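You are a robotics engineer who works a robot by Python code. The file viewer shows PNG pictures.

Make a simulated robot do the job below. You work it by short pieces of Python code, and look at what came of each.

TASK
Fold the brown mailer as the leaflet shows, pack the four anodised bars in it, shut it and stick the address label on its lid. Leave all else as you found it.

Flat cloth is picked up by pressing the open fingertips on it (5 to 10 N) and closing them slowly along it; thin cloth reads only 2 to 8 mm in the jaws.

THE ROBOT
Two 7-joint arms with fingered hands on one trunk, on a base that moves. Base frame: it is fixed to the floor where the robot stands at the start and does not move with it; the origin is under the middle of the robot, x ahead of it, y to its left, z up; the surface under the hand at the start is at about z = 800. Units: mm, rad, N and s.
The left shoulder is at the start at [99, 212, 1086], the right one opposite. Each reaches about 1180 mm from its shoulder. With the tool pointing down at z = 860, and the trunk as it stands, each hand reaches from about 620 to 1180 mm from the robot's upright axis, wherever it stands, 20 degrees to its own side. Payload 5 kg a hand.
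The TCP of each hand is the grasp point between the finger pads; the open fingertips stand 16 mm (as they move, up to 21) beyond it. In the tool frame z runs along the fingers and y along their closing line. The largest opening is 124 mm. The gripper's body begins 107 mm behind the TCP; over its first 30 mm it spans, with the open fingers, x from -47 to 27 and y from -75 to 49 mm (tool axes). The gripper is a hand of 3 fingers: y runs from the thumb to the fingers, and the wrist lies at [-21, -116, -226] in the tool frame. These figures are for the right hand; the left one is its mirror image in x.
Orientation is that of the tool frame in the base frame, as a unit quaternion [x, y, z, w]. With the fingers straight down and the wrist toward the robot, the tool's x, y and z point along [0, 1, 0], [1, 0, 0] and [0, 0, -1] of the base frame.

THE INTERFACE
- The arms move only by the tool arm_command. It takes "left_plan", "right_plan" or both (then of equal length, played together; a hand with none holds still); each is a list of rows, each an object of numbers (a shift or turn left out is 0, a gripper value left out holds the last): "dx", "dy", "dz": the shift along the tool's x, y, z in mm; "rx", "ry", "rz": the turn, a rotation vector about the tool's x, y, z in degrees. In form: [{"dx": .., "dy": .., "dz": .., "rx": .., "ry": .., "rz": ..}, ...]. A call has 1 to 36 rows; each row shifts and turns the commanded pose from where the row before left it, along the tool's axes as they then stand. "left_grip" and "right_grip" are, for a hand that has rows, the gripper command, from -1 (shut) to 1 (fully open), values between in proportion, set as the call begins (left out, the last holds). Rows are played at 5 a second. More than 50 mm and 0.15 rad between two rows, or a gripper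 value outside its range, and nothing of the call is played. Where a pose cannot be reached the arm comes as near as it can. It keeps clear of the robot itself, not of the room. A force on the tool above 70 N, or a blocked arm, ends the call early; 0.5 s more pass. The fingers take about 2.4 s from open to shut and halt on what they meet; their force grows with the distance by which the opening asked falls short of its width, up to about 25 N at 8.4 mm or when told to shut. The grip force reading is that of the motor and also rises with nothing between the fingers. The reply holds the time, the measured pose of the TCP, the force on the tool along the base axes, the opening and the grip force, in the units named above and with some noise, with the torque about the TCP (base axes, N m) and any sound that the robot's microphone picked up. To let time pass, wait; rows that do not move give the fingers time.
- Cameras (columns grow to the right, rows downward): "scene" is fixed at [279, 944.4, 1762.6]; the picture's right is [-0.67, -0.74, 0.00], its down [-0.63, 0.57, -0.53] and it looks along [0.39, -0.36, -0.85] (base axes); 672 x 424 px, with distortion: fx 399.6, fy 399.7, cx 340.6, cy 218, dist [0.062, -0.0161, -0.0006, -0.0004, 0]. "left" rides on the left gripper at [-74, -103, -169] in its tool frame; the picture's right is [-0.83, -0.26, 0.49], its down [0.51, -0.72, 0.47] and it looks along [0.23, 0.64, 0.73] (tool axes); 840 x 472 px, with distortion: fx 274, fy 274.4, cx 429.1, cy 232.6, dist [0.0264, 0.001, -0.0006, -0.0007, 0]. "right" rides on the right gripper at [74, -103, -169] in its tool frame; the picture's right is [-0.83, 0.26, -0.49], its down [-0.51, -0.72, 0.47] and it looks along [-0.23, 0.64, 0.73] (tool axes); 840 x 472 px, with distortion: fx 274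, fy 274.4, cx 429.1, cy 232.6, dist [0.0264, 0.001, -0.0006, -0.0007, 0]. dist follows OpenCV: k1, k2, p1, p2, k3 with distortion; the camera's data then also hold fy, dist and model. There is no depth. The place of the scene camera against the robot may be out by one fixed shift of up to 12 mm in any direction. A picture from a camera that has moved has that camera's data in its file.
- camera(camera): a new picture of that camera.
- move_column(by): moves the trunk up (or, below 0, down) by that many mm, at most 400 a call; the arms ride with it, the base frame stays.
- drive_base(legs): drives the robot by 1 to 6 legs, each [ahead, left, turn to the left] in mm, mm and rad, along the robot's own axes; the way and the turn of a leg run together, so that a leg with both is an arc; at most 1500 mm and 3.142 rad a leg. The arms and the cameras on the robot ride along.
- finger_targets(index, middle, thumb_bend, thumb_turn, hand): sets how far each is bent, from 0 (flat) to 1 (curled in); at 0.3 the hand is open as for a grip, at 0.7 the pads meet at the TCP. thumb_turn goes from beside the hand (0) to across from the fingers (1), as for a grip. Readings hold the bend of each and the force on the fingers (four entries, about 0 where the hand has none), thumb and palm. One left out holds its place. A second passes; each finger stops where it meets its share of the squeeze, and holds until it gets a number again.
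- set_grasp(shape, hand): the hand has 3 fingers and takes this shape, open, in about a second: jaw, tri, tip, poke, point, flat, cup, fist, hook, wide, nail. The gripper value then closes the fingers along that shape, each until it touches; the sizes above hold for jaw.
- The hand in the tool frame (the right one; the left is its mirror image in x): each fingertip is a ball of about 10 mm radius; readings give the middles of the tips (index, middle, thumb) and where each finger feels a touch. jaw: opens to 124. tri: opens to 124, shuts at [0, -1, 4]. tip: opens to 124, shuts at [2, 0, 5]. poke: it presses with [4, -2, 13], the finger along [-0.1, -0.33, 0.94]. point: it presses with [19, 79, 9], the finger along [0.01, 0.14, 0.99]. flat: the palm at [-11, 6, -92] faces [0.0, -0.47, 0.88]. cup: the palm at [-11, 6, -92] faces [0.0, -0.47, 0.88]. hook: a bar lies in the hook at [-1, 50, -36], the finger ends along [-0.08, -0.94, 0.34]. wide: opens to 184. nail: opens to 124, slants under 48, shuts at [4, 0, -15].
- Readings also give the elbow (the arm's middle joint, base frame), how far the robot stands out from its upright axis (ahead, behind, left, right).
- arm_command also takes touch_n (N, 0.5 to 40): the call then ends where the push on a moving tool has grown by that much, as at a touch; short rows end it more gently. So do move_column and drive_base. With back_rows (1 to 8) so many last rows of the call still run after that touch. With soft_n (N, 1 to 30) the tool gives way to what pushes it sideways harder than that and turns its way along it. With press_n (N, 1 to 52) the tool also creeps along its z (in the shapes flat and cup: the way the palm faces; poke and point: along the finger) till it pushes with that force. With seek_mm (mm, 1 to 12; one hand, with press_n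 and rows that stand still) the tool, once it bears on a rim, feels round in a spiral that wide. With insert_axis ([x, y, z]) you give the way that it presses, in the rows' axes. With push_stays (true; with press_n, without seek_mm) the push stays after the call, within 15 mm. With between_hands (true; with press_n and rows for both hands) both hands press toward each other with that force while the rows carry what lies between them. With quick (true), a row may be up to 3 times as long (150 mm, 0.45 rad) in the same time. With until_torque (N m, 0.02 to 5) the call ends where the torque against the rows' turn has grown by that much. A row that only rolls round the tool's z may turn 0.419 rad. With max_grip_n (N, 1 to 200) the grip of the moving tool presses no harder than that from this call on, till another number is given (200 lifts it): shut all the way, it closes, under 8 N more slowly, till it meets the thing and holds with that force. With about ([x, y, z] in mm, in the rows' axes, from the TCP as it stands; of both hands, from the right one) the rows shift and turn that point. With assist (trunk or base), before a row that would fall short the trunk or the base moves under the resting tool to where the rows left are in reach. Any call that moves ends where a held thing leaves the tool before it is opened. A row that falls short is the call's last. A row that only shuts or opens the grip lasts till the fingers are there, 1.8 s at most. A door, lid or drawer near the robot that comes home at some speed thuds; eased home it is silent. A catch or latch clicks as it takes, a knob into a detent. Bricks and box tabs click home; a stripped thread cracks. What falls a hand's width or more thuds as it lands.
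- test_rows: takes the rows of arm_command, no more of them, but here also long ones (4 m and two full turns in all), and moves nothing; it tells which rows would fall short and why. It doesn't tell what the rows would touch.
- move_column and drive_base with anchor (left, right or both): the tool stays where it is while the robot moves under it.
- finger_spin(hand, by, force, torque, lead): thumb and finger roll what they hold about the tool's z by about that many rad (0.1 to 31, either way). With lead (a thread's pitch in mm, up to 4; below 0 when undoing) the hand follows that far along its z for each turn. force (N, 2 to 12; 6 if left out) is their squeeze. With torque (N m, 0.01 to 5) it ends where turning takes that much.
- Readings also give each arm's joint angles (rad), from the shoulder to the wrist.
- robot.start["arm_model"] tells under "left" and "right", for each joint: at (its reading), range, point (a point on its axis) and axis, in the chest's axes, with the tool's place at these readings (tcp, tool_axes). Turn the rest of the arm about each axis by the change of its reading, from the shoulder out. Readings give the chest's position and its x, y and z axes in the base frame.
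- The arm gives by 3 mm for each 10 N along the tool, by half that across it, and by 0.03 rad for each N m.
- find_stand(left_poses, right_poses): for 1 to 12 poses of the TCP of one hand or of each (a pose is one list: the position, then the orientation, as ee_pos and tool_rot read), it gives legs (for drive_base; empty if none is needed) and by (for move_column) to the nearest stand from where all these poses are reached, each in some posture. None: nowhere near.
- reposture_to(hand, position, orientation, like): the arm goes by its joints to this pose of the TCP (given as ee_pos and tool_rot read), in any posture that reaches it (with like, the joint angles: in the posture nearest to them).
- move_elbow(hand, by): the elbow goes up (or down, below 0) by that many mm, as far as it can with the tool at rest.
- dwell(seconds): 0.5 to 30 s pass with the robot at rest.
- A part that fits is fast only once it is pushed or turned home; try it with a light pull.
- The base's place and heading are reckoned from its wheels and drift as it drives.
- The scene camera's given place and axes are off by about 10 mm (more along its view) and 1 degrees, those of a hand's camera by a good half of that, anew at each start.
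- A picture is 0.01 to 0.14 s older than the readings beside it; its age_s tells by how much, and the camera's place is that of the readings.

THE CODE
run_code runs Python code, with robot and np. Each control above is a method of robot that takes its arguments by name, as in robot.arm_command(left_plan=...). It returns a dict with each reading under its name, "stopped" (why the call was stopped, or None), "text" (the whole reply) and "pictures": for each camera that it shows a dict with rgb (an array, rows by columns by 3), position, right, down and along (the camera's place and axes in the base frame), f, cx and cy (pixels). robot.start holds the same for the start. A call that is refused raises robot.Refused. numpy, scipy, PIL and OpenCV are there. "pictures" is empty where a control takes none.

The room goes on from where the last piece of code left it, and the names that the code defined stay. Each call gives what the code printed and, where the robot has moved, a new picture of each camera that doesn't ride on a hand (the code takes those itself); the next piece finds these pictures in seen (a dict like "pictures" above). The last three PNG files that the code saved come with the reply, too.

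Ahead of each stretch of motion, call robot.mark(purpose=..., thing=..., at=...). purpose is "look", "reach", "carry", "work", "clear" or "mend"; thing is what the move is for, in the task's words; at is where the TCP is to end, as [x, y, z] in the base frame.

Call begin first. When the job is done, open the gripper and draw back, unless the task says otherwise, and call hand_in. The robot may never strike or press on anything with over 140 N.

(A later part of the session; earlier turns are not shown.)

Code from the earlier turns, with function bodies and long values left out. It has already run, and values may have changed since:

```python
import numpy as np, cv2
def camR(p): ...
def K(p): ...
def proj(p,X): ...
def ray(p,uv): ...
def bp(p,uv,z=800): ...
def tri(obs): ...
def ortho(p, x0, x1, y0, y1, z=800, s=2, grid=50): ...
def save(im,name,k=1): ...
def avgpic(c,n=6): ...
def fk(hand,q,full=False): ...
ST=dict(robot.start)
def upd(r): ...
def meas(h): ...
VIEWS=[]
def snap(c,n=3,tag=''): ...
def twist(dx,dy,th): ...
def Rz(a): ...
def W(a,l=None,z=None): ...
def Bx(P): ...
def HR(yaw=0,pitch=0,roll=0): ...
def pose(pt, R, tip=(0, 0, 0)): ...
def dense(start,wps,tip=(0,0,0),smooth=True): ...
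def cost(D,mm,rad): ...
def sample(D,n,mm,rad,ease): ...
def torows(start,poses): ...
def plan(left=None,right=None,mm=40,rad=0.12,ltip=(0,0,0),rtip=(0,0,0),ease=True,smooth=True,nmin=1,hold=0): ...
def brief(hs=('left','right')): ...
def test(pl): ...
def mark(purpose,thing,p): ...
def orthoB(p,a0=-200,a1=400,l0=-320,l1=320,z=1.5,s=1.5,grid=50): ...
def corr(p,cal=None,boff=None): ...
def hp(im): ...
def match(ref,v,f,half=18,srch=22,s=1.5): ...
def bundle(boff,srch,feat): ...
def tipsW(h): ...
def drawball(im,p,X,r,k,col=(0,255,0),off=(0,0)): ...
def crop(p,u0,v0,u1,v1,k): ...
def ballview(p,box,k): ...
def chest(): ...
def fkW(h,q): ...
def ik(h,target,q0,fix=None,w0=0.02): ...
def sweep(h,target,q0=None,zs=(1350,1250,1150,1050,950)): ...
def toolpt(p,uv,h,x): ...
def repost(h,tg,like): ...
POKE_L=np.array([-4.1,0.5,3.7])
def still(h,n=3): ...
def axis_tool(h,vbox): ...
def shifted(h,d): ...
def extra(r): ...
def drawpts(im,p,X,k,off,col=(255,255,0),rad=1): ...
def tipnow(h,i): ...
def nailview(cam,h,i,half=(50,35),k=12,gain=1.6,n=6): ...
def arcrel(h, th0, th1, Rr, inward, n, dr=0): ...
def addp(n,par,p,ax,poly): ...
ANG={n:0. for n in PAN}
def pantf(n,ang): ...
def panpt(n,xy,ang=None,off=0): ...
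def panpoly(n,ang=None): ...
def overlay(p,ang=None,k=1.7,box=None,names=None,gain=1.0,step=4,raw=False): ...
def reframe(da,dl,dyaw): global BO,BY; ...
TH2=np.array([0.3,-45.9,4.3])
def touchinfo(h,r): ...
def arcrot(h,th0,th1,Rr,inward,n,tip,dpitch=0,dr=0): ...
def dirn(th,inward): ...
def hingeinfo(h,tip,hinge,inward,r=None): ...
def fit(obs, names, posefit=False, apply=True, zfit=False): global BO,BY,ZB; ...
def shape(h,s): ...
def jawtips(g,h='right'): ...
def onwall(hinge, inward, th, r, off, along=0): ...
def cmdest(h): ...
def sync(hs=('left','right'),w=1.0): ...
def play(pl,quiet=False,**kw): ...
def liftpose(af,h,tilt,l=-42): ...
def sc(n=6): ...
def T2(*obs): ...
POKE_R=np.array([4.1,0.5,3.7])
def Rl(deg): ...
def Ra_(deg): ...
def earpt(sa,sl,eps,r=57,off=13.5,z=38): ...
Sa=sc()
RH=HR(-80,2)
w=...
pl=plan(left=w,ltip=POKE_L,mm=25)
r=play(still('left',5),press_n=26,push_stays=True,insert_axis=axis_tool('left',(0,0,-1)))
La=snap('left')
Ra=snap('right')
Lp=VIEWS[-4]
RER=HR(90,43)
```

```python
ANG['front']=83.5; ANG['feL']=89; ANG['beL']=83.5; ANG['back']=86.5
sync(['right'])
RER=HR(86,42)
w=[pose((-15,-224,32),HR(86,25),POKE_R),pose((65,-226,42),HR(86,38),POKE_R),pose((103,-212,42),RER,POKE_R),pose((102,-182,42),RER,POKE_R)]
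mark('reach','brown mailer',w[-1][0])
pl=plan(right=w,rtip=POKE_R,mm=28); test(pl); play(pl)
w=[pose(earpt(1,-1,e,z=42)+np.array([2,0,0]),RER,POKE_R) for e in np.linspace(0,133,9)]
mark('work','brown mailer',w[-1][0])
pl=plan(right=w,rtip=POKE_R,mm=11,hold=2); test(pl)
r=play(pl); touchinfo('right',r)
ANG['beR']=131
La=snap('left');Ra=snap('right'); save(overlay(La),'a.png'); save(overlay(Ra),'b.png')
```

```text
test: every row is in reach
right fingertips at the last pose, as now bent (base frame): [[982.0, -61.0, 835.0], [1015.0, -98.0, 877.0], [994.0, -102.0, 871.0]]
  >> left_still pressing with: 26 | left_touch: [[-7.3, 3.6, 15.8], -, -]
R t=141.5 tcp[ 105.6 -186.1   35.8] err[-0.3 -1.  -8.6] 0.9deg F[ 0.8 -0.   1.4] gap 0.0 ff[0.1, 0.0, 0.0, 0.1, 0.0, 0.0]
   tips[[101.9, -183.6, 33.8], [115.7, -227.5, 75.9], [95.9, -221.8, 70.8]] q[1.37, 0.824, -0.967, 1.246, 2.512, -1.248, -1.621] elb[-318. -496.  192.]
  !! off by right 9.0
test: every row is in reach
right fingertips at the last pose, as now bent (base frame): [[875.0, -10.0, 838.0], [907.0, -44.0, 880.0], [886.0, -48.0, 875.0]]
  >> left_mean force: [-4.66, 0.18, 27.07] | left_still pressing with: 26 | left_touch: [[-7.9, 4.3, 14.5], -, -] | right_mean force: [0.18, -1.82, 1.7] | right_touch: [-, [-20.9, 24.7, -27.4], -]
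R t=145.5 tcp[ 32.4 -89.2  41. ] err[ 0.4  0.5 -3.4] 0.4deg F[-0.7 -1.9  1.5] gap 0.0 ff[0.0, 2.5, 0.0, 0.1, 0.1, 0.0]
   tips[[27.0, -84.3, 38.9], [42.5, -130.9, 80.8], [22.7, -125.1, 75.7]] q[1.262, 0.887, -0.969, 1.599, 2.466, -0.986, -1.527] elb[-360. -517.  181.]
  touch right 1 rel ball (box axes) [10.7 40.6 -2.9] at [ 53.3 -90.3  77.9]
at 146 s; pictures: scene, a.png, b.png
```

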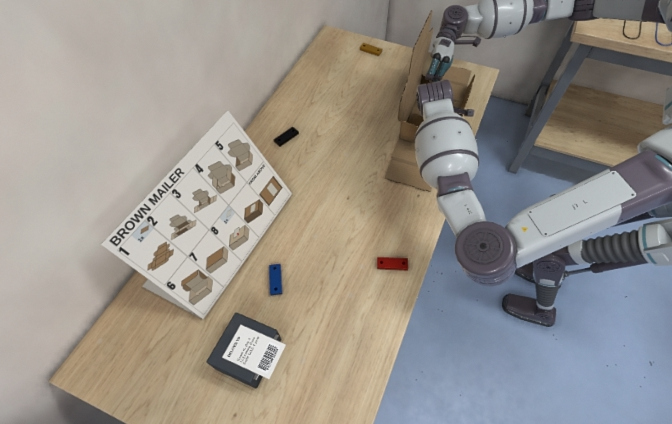

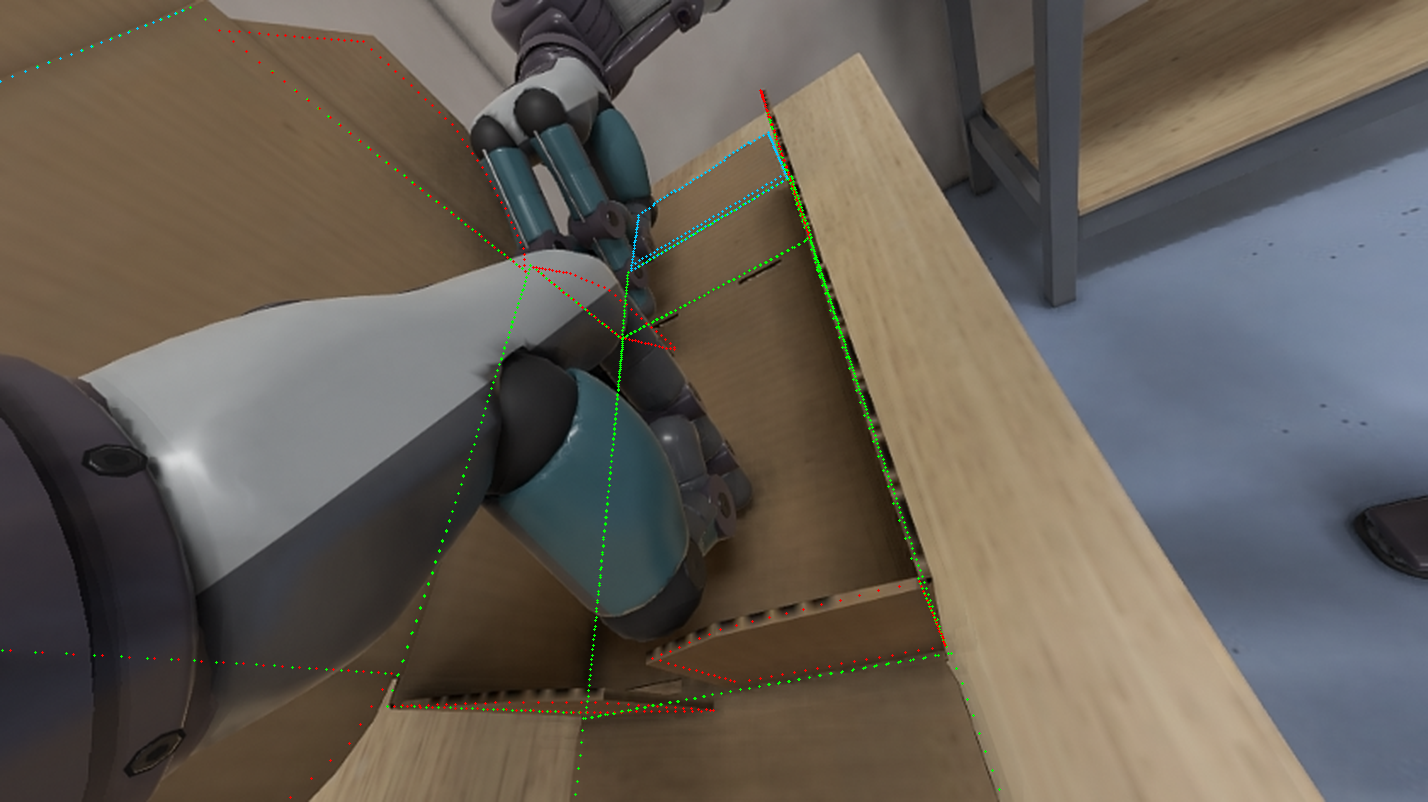

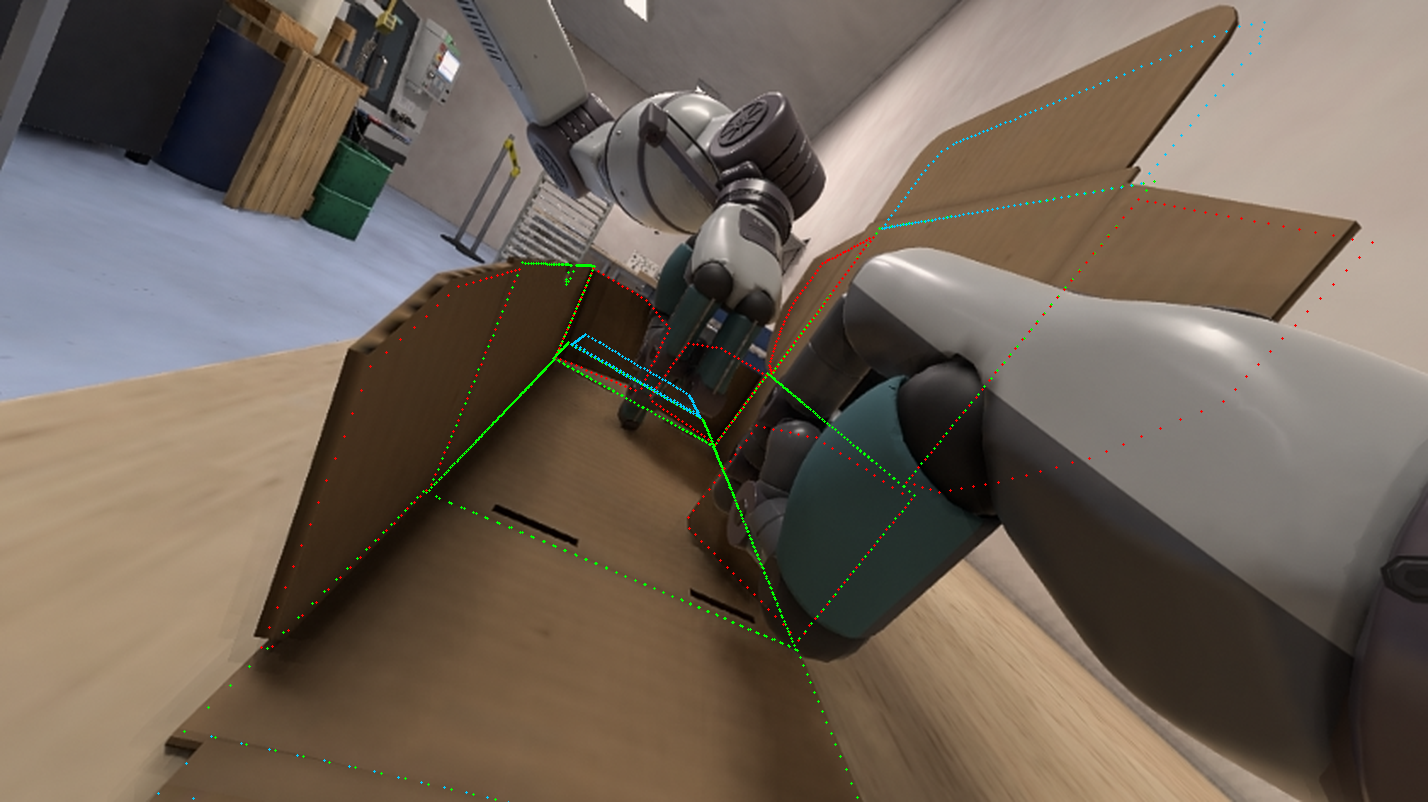

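```python
sync(['right'],0.8)
RER2=HR(82,40)
w=[pose(earpt(1,-1,105,z=42),RER,POKE_R),pose((14,-140,43),RER,POKE_R),pose((-15,-200,45),RER,POKE_R),pose((-65,-222,45),RER2,POKE_R),pose((-104,-212,45),RER2,POKE_R),pose((-104,-182,45),RER2,POKE_R)]
mark('reach','brown mailer',w[-1][0])
pl=plan(right=w,rtip=POKE_R,mm=25); test(pl); play(pl)
w=[pose(earpt(-1,-1,e,z=44)+np.array([-4,0,0]),RER2,POKE_R) for e in np.linspace(0,131,9)]
mark('work','brown mailer',w[-1][0])
pl=plan(right=w,rtip=POKE_R,mm=11,hold=2); test(pl)
r=play(pl); touchinfo('right',r)
ANG['beR']=88; ANG['feR']=129
La=snap('left');Ra=snap('right'); save(overlay(La),'a.png'); save(overlay(Ra),'b.png')
```

```text
test: every row is in reach
right fingertips at the last pose, as now bent (base frame): [[796.0, -154.0, 846.0], [826.0, -189.0, 889.0], [805.0, -191.0, 884.0]]
  >> left_still pressing with: 26 | left_touch: [[-10.8, -8.9, 11.4], -, -]
R t=149.2 tcp[-102.2 -184.6   48.5] err[-1.9  0.7  1. ] 0.4deg F[0.4 0.2 0.1] gap 0.0 ff[0.0, 0.1, 0.1, 0.0, 0.1, 0.0]
   tips[[-107.3, -179.4, 46.3], [-95.0, -225.0, 88.3], [-114.2, -218.6, 84.5]] q[1.023, 1.26, -0.892, 1.901, 2.649, -0.885, -1.689] elb[-493. -603.  266.]
test: every row is in reach
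right fingertips at the last pose, as now bent (base frame): [[824.0, -37.0, 843.0], [854.0, -72.0, 886.0], [833.0, -74.0, 882.0]]
  >> left_mean force: [4.08, -5.49, 26.16] | left_still pressing with: 26 | left_touch: [[-10.9, -9.3, 10.1], -, -] | right_mean force: [0.79, -0.7, 0.4] | right_touch: [[8.6, 6.0, 14.8], -, -]
R t=152.6 tcp[-24.7 -93.1  46.7] err[ 0.7 -1.5  0.2] 0.3deg F[ 1.2 -0.9  0.8] gap 0.0 ff[0.9, 0.1, 0.0, 0.0, 0.0, 0.0]
   tips[[-27.9, -88.4, 43.9], [-17.7, -133.6, 86.4], [-36.9, -127.0, 82.6]] q[1.192, 1.028, -0.977, 1.819, 2.457, -0.806, -1.484] elb[-411. -554.  203.]
  touch right 0 rel ball (box axes) [-3.3 10.5 -4.7] at [-31.2 -77.9  39.2]
at 153 s; pictures: scene, a.png, b.png
```

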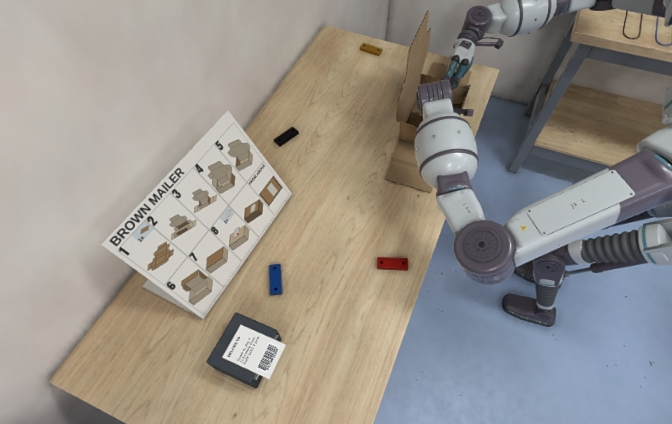

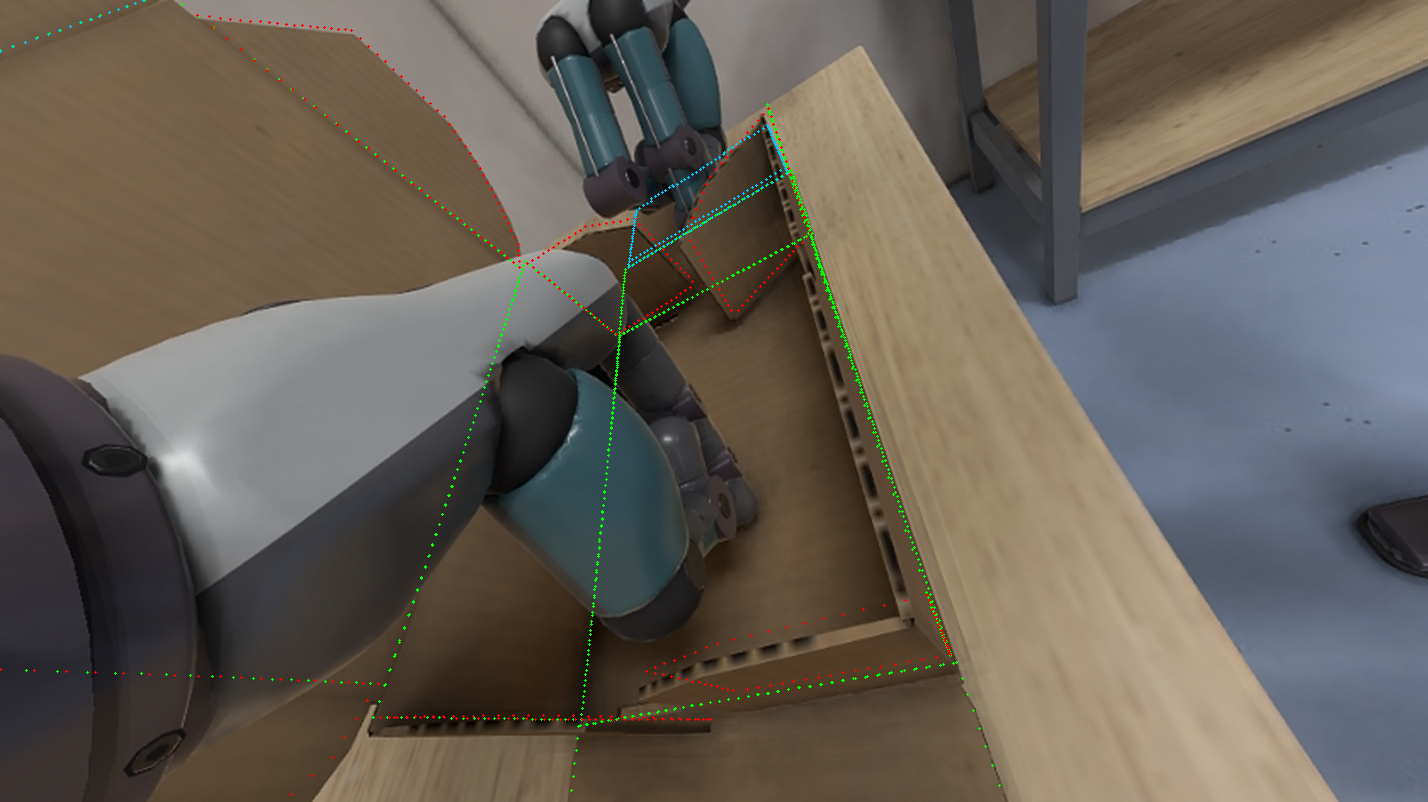

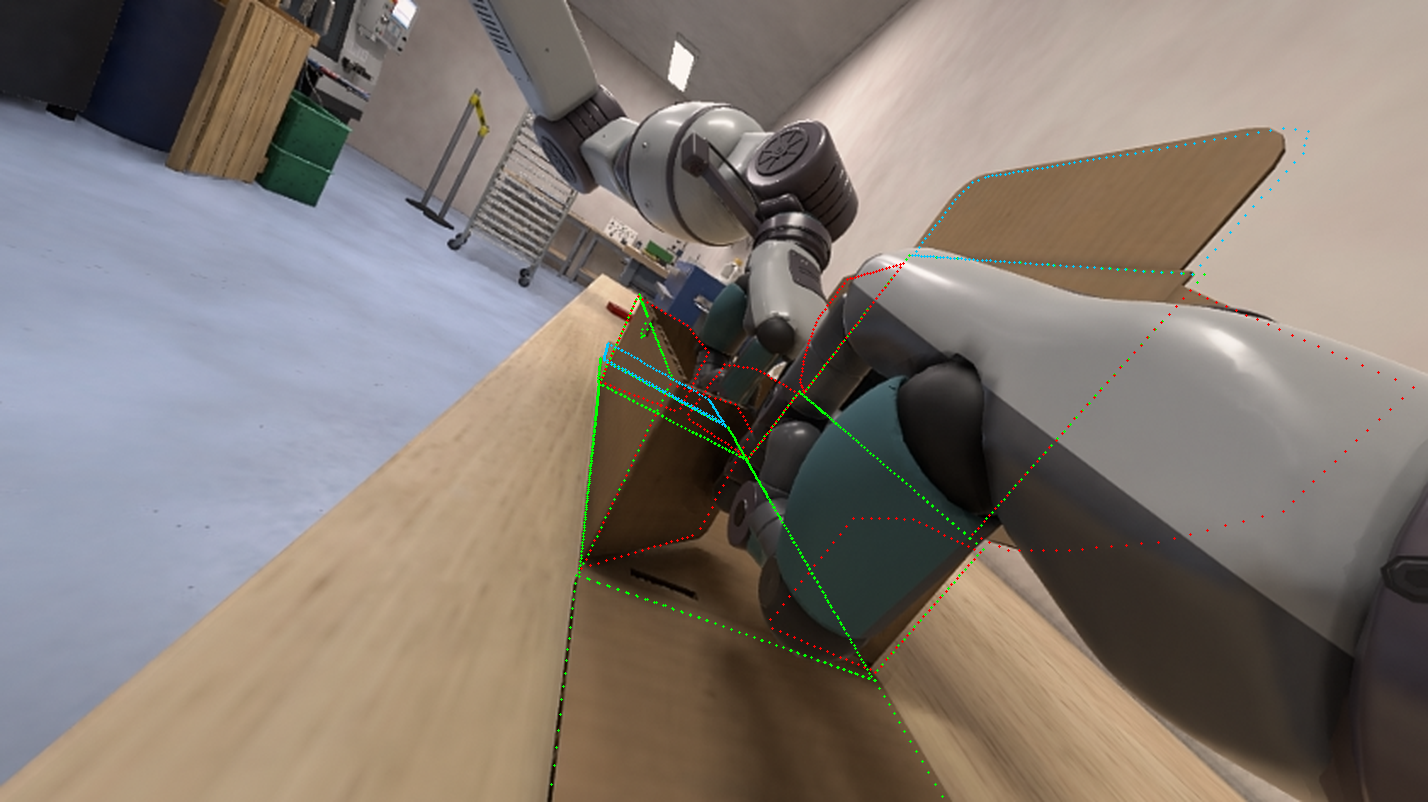

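```python
brief(['left']); print(ST['left_fingertips'],ST['left_bend'])
w=[pose(earpt(-1,-1,105,z=46),RER2,POKE_R),pose((-18,-140,52),RER2,POKE_R),pose((-10,-235,75),HR(76,38),POKE_R)]
mark('clear','brown mailer',w[-1][0])
play(plan(right=w,rtip=POKE_R,mm=28),quiet=True)
shape('right','jaw')
RN=HR(73,38)
pN=pose((-6,-300,17),RN,TH2)
mark('reach','brown mailer',pN[0])
play(plan(right=[pose((-6,-301,24),RN,TH2),pN],rtip=TH2,mm=6,nmin=6),right_grip=0.15)
print(ST['right_fingertips'])
ANG['feR']=88
La=snap('left');Ra=snap('right'); save(overlay(La),'a.png'); save(overlay(Ra),'b.png')
```

```text
L t=152.6 tcp[-4.5 41.  13.6] err[ 2.1 -1.7  4.4] 0.5deg F[ 0.9 -7.  26.2] gap 0.0 ff[26.3, 0.0, 0.0, 0.1, 0.0, 0.1]
   tips[[-12.9, 49.6, 14.3], [7.2, 49.8, 70.3], [-13.3, 45.5, 63.8]] q[1.475, 0.749, -1.182, 1.939, 1.34, -1.016, -0.298] elb[-217.  553.  202.]
[[-6.7, -9.9, -1.0], [12.6, -4.3, -57.0], [-8.3, -3.9, -50.3]] [0.74, 0.93, 1.0, 1.0]
  >> left_still pressing with: 26 | left_touch: [[-10.5, -8.8, 9.8], -, -]
  shape right jaw [[8.1, 67.4, 5.0], [-14.5, 63.6, 4.4], [0.4, -67.6, 2.5]] [0.32, 0.35, 0.34, 0.99]
  >> left_still pressing with: 26 | left_touch: [[-10.7, -8.9, 11.1], -, -]
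R t=157.9 tcp[   4.9 -267.7   48.9] err[0.8 0.3 0.3] 0.1deg F[0.3 0.7 0.1] gap 71.8 ff[0.0, 0.0, 0.0, 0.0, 0.0, 0.0]
   tips[[8.6, -228.1, 72.1], [31.9, -235.1, 72.1], [-4.6, -298.9, 17.2]] q[1.082, 1.171, -0.81, 1.639, 2.588, -0.958, -1.597] elb[-464. -587.  240.]
[[8.0, 45.0, 5.6], [-16.3, 45.1, 5.7], [0.0, -45.2, 5.0]]
at 158 s; pictures: scene, a.png, b.png
```

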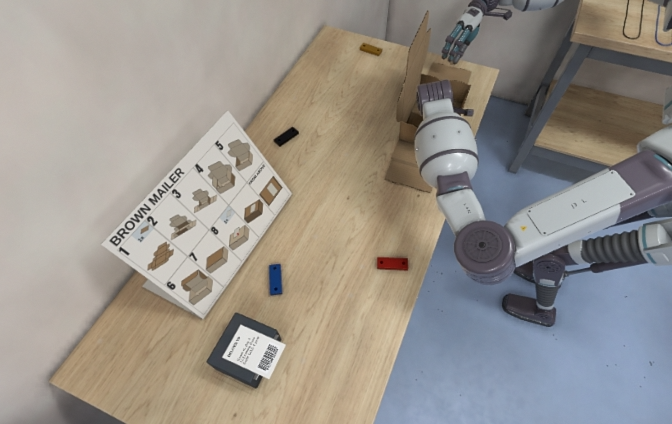

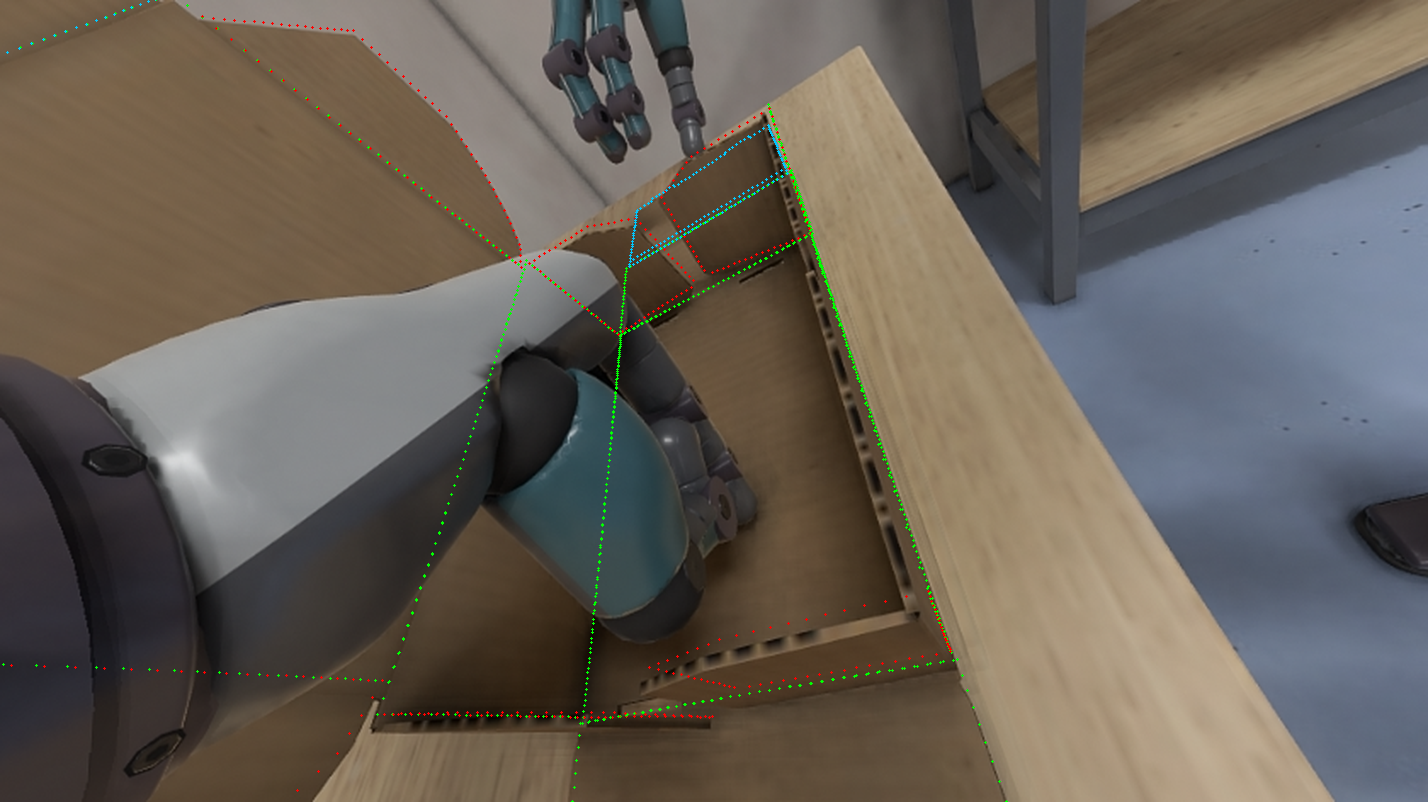

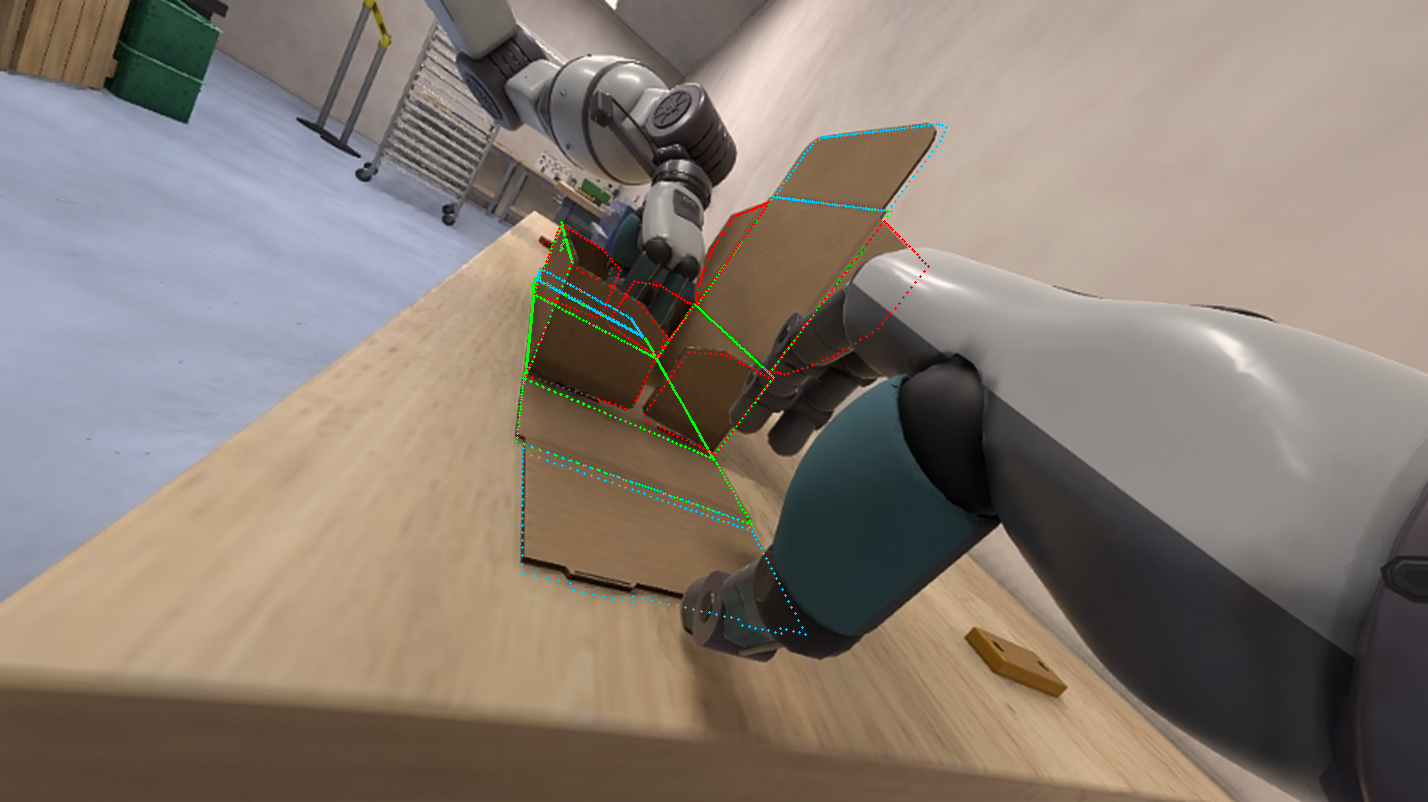

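```python
sync(['left'])
mark('mend','brown mailer',W(5,38,15))
RH=HR(-50,17)
play(plan(left=[shifted('left',(0,0,22))],mm=12),quiet=True); sync(['left'])
play(plan(left=[pose((2,42,26),HR(-60,12),POKE_L),pose((5,40,18),RH,POKE_L)],ltip=POKE_L,mm=20,rad=0.11))
r=play(still('left',5),press_n=22,push_stays=True,insert_axis=axis_tool('left',(0,0,-1))); touchinfo('left',r); print(ST['left_fingertips'])
La=snap('left');Ra=snap('right'); save(overlay(La),'a.png'); save(overlay(Ra,k=3,box=(280,150,600,420)),'b.png')
```

```text
L t=161.5 tcp[ 7.4 45.5 20.6] err[ 0.3  1.7 -0.8] 0.3deg F[ 0.1 -0.4  0.3] gap 0.0 ff[0.0, 0.0, 0.0, 0.1, 0.0, 0.1]
   tips[[5.2, 41.0, 16.8], [3.7, 69.3, 74.0], [-11.0, 54.5, 67.8]] q[1.222, 0.817, -1.03, 2.136, 0.689, -0.84, 0.401] elb[-287.  585.  150.]
  >> left_mean force: [-0.75, 1.3, 12.37] | left_still pressing with: 22 | left_touch: [[-7.5, 6.4, 14.9], -, -] | right_mean force: [0.2, -0.3, 0.03]
L t=162.7 tcp[ 8.  42.9 15.4] err[ 0.7 -1.8 -5.6] 0.8deg F[-1.5  1.9 22.7] gap 0.0 ff[22.8, 0.0, 0.0, 0.0, 0.2, 0.0]
   tips[[5.8, 38.4, 11.7], [3.9, 67.4, 68.4], [-10.8, 52.6, 62.3]] q[1.204, 0.817, -1.028, 2.128, 0.679, -0.813, 0.396] elb[-292.  586.  148.]
  touch left 0 rel ball (box axes) [ 3.2 -8.4 -8.5] at [ 9.  30.   3.1]
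[[-4.6, 0.9, 4.2], [12.6, -4.3, -57.0], [-8.2, -4.2, -50.6]]
at 163 s; pictures: scene, a.png, b.png
```

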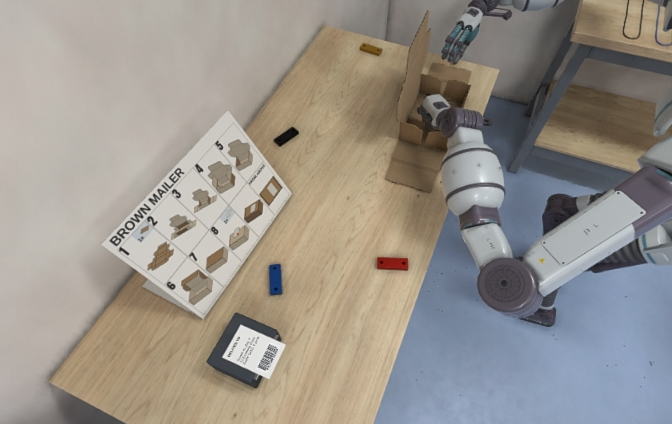

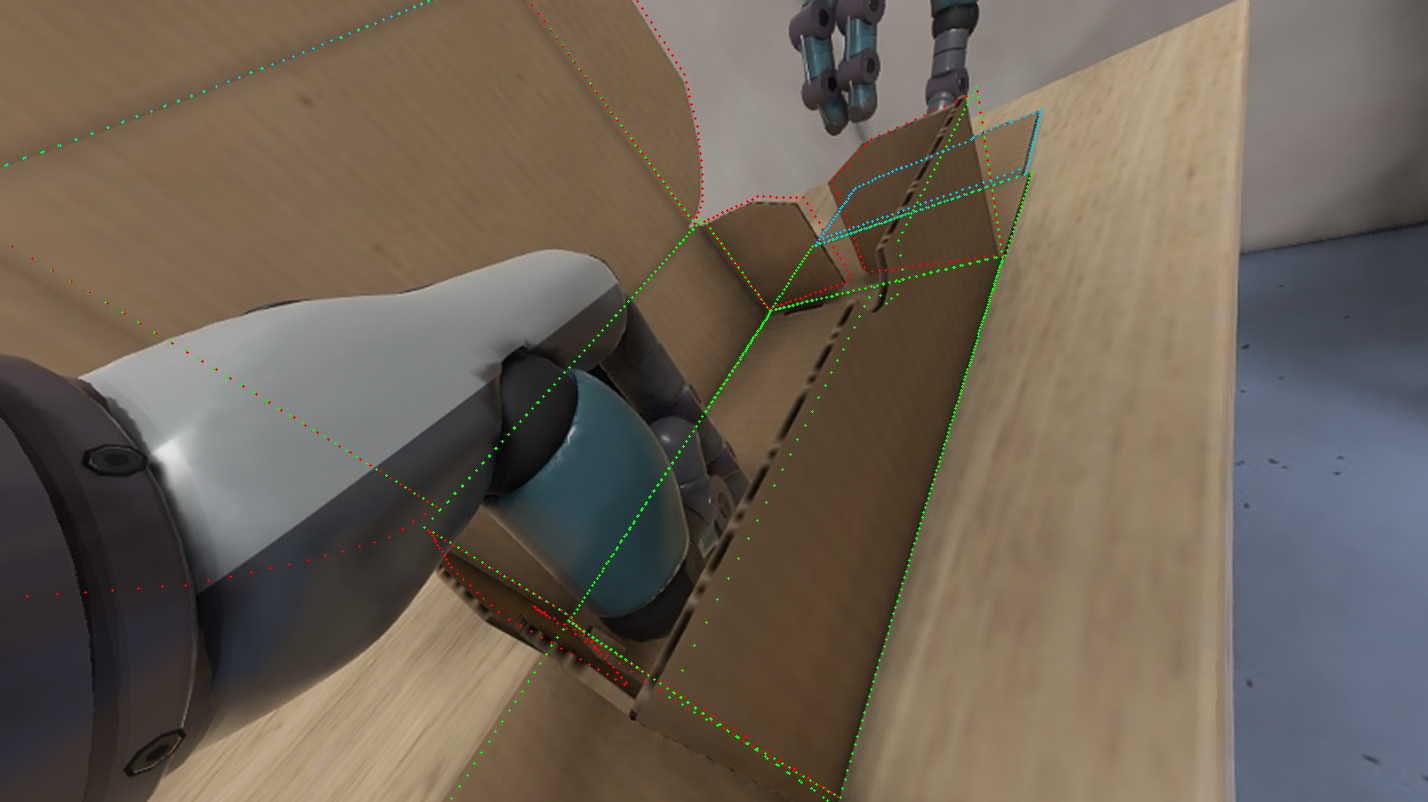

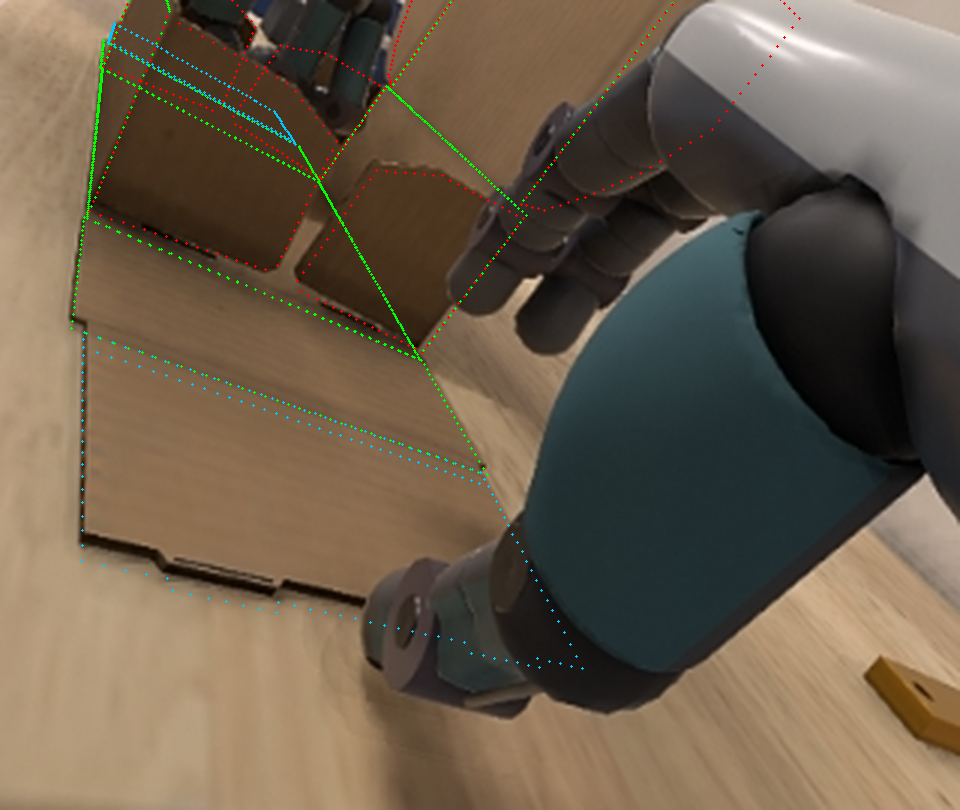

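```python
o=(280,150)
obs=[(Ra,'inR',(-70.5,-285),(82,535),3,o),(Ra,'inR',(-28,-288),(272,586),3,o),(Ra,'sideR',(-77.5,-199),(71,316),3,o),(Ra,'sideR',(77.5,-199),(484,465),3,o),(Ra,'base',(76.5,-118),(419,351),3,o),
(La,'front',(-157,116),(634,714),1.7),(La,'front',(-157,-116),(963,97),1.7),(La,'sideR',(-77.5,-199),(1029,175),1.7),(La,'inR',(-70.5,-285),(1039,114),1.7),(La,'base',(76.5,-118),(769,314),1.7),(La,'beR',(139,-188),(798,204),1.7),(La,'feR',(-138,-188),(829,183),1.7),(Ra,'beR',(83,-188),(296,268),3,o)]
fit(obs,['front','beR','feR'],posefit=True)
def nail_in(h,corner,edge,inward,R,start=6):
    inward=np.array(inward,float)
    p=pose(np.array(edge,float)-inward*start+np.array([0,0,2.5]),R,corner)
    play(plan(**{h:[p]},mm=6),quiet=True)
    r=play(still(h,4),press_n=2.5,insert_axis=axis_tool(h,(0,0,-1)),quiet=True); touchinfo(h,r)
    c=Bx(meas(h)[0]+meas(h)[1]@corner); d=(np.array(edge,float)-c)@inward+2.5; print('  slide',round(d,1))
    r=play(plan(**{h:[shifted(h,inward*d)]},mm=1.3,ease=False,hold=1),press_n=2.5,insert_axis=axis_tool(h,(0,0,-1)),quiet=True); touchinfo(h,r)
    r=play(still(h,5),press_n=5,insert_axis=axis_tool(h,inward)); touchinfo(h,r)
    return r
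RN=HR(73,38); NAIL_R=np.array([6.4,-51.0,15.9]); NOTCH_R=np.array([1.2,-50.2,15.2])
mark('work','brown mailer',pose((0,-283,0),RN,NAIL_R)[0])
r=nail_in('right',NAIL_R,(-5,-285,-0.5),(0,1,0),RN)
im,Ra=nailview('right','right',2,half=(70,45),k=8,gain=1.2); save(im,'a.png')
```

```text
{'front': np.float64(86.0), 'beR': np.float64(90.3), 'feR': np.float64(82.9), 'da': np.float64(1.0), 'dl': np.float64(4.5), 'dyaw': np.float64(-0.2)} res [0.1, 2.6, 0.1, 3.2, 0.8, 1.4, -0.2, 1.0, -0.3, 1.3, -0.4, 1.0, -0.1, -0.4, 0.9, 0.6, 0.7, -0.5, 0.0, -0.1, -0.1, 0.4, 1.5, 1.0, -0.2, 1.8]
  touch right 2 rel ball (box axes) [ -4.2   3.6 -12.1] at [-3.500e+00 -2.896e+02 -1.000e-01]
  slide 6.8
  touch right 2 rel ball (box axes) [ -3.7   4.1 -12.5] at [  -3.4 -285.3    0.4]
  >> left_mean force: [-6.33, 4.08, 21.7] | left_still pressing with: 22 | left_touch: [[-7.2, 7.4, 15.3], -, -] | right_mean force: [1.22, -2.28, 3.04] | right_touch: [-, -, [3.4, -53.0, 15.4]]
R t=168.5 tcp[   9.  -254.3   45.8] err[-1.5  1.4  1.8] 0.4deg F[-0.4 -3.6  1.9] gap 72.2 ff[0.0, 0.1, 0.0, 0.0, 5.6, 0.0]
   tips[[12.9, -214.5, 68.6], [36.1, -221.5, 68.7], [-1.8, -288.5, 15.2]] q[1.089, 1.15, -0.815, 1.655, 2.552, -0.923, -1.569] elb[-457. -589.  233.]
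  touch right 2 rel ball (box axes) [ -2.    3.9 -13.8] at [  -3.7 -284.6    1.4]
at 168 s; pictures: scene, a.png
```

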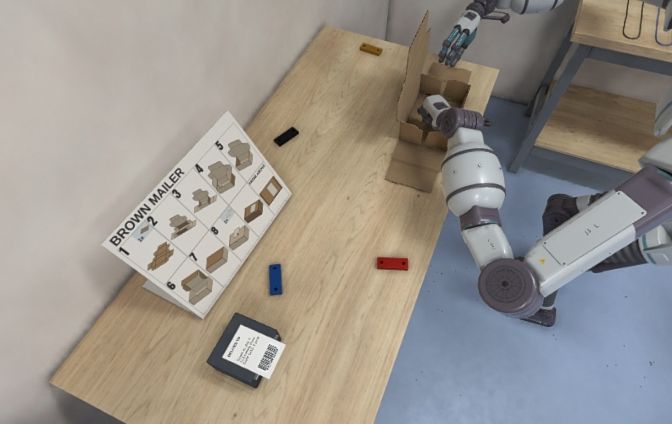

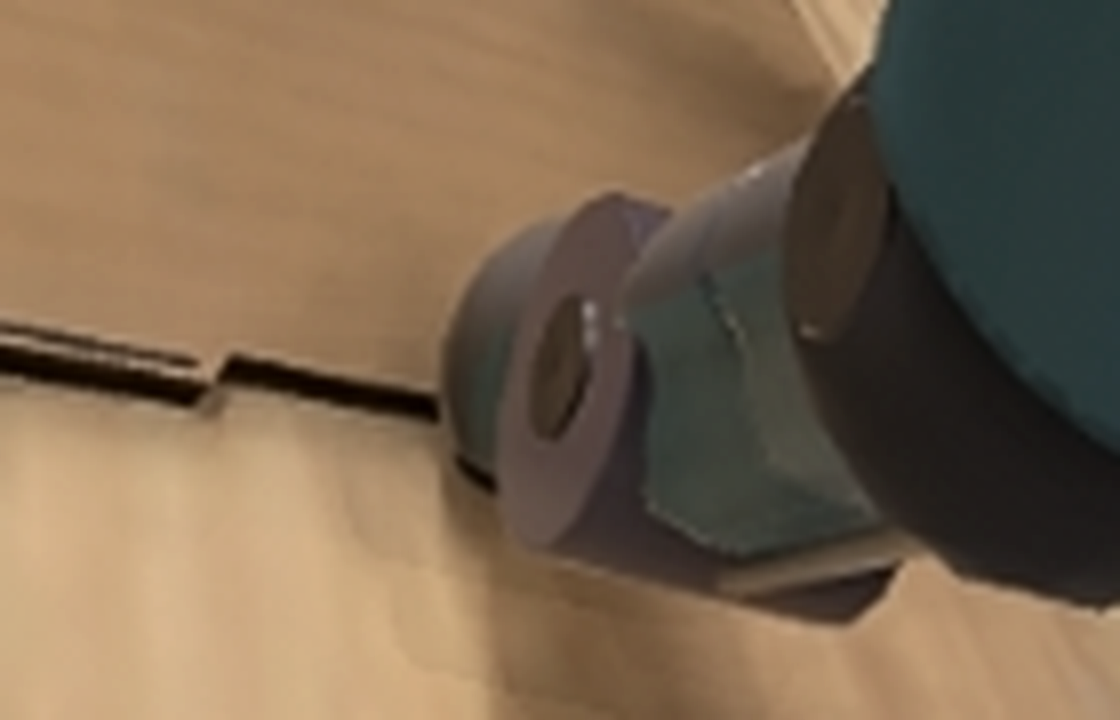

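```python
INR=(0,1,0); HsR=(0,-118,1.3)
mark('work','brown mailer',shifted('right',(0,3,29))[0])
r=play(still('right',3),press_n=6.5,insert_axis=axis_tool('right',INR),quiet=True); touchinfo('right',r); print(ST['right_finger forces'])
r=play({'right':arcrel('right',0,10,167,INR,8)},press_n=5,insert_axis=axis_tool('right',dirn(5,INR))); touchinfo('right',r); hingeinfo('right',NOTCH_R,HsR,INR)
ANG['sideR']=10
Ra=snap('right'); save(overlay(Ra,k=3,box=(280,150,600,420)),'b.png')
```

```text
touch right 2 rel ball (box axes) [ -3.1   3.7 -13.1] at [  -4.4 -284.3    0.6]
[0.0, 0.0, 0.1, 0.1, 7.9, 0.1]
  >> left_still pressing with: 22 | left_touch: [[-7.3, 8.0, 15.3], -, -] | right_touch: [-, -, [5.6, -51.3, 16.3]]
R t=171.6 tcp[   9.8 -252.1   72.7] err[ 0.5 -2.2 -1.4] 0.0deg F[-0.1 -5.8  1.2] gap 71.4 ff[0.1, 0.0, 0.0, 0.0, 5.4, 0.0]
   tips[[13.6, -212.3, 95.5], [36.9, -219.3, 95.6], [-1.1, -284.2, 41.6]] q[1.112, 1.168, -0.799, 1.688, 2.536, -0.922, -1.513] elb[-459. -593.  246.]
  touch right 2 rel ball (box axes) [ -3.3   4.1 -13. ] at [  -4.4 -280.1   28.6]
  angle 10.0 radius 165.7 Fn -0.17 Fr 5.94
at 172 s; pictures: scene, b.png
```

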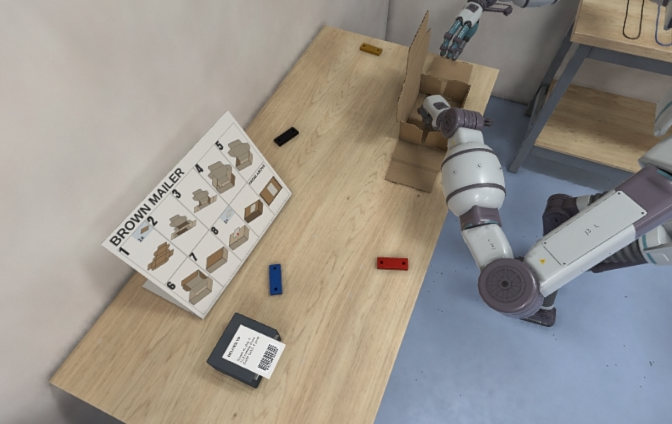

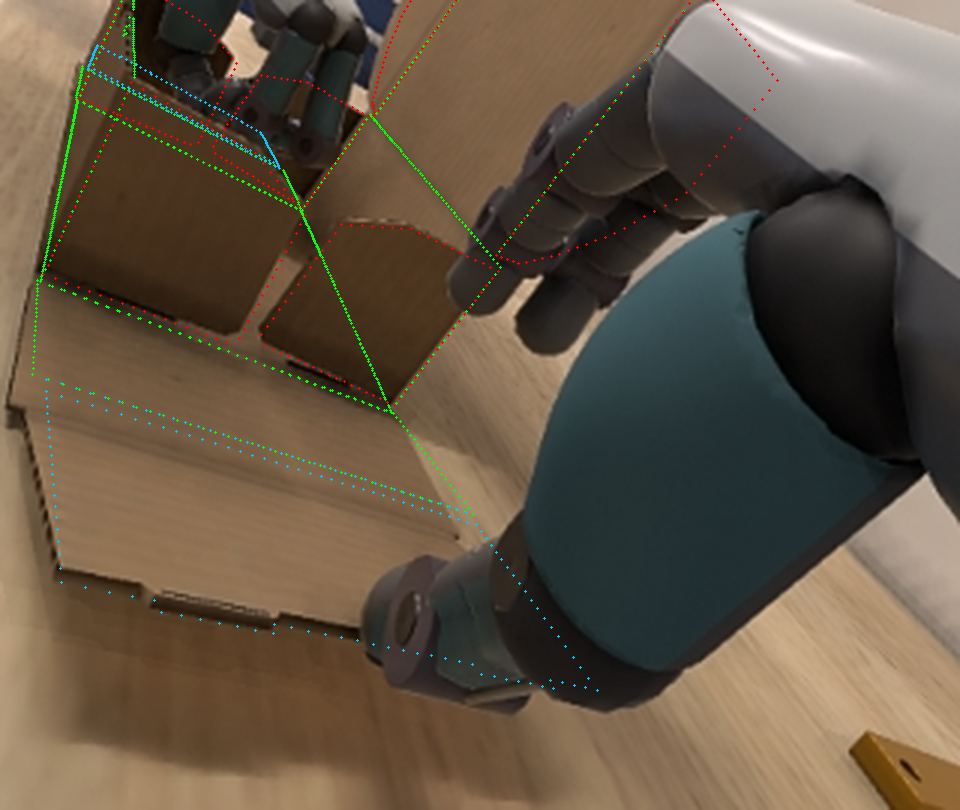

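```python
ANG['sideR']=0; HbR=(0,-203,1.3)
mark('work','brown mailer',W(10,-160,105))
th=hingeinfo('right',NOTCH_R,HbR,INR)
for t0,t1,dp in((20,43,11),(43,66,13),(66,88,12)):
    r=play({'right':arcrot('right',t0,t1,82,INR,7,NOTCH_R,dp)},press_n=4.5,insert_axis=axis_tool('right',dirn((t0+t1)/2,INR)),quiet=True); touchinfo('right',r); hingeinfo('right',NOTCH_R,HbR,INR)
    if ST['right_finger forces'][4]<1.5: print('lost'); break
brief(['right'])
ANG['brR']=44; ANG['inR']=44
La=snap('left');Ra=snap('right'); save(overlay(La),'a.png'); save(overlay(Ra),'b.png')
```

```text
angle 20.3 radius 83.4 Fn 0.89 Fr 5.87
  touch right 2 rel ball (box axes) [ -3.6   0.8 -13.7] at [  -3.4 -267.5   58.5]
  angle 43.3 radius 86.3 Fn 1.69 Fr 3.40
  no touch right
  angle 66.2 radius 80.5 Fn 0.52 Fr -0.75
lost
R t=175.5 tcp[  11.1 -191.8  102.2] err[ 0.1  0.  -0.3] 0.0deg F[ 0.4 -0.2 -0.9] gap 70.1 ff[0.0, 0.0, 0.1, 0.1, 0.0, 0.1]
   tips[[14.9, -146.2, 107.1], [38.1, -152.5, 109.9], [0.6, -234.5, 88.5]] q[1.415, 1.148, -0.998, 1.927, 1.89, -0.876, -0.92] elb[-409. -591.  285.]
at 176 s; pictures: scene, a.png, b.png
```

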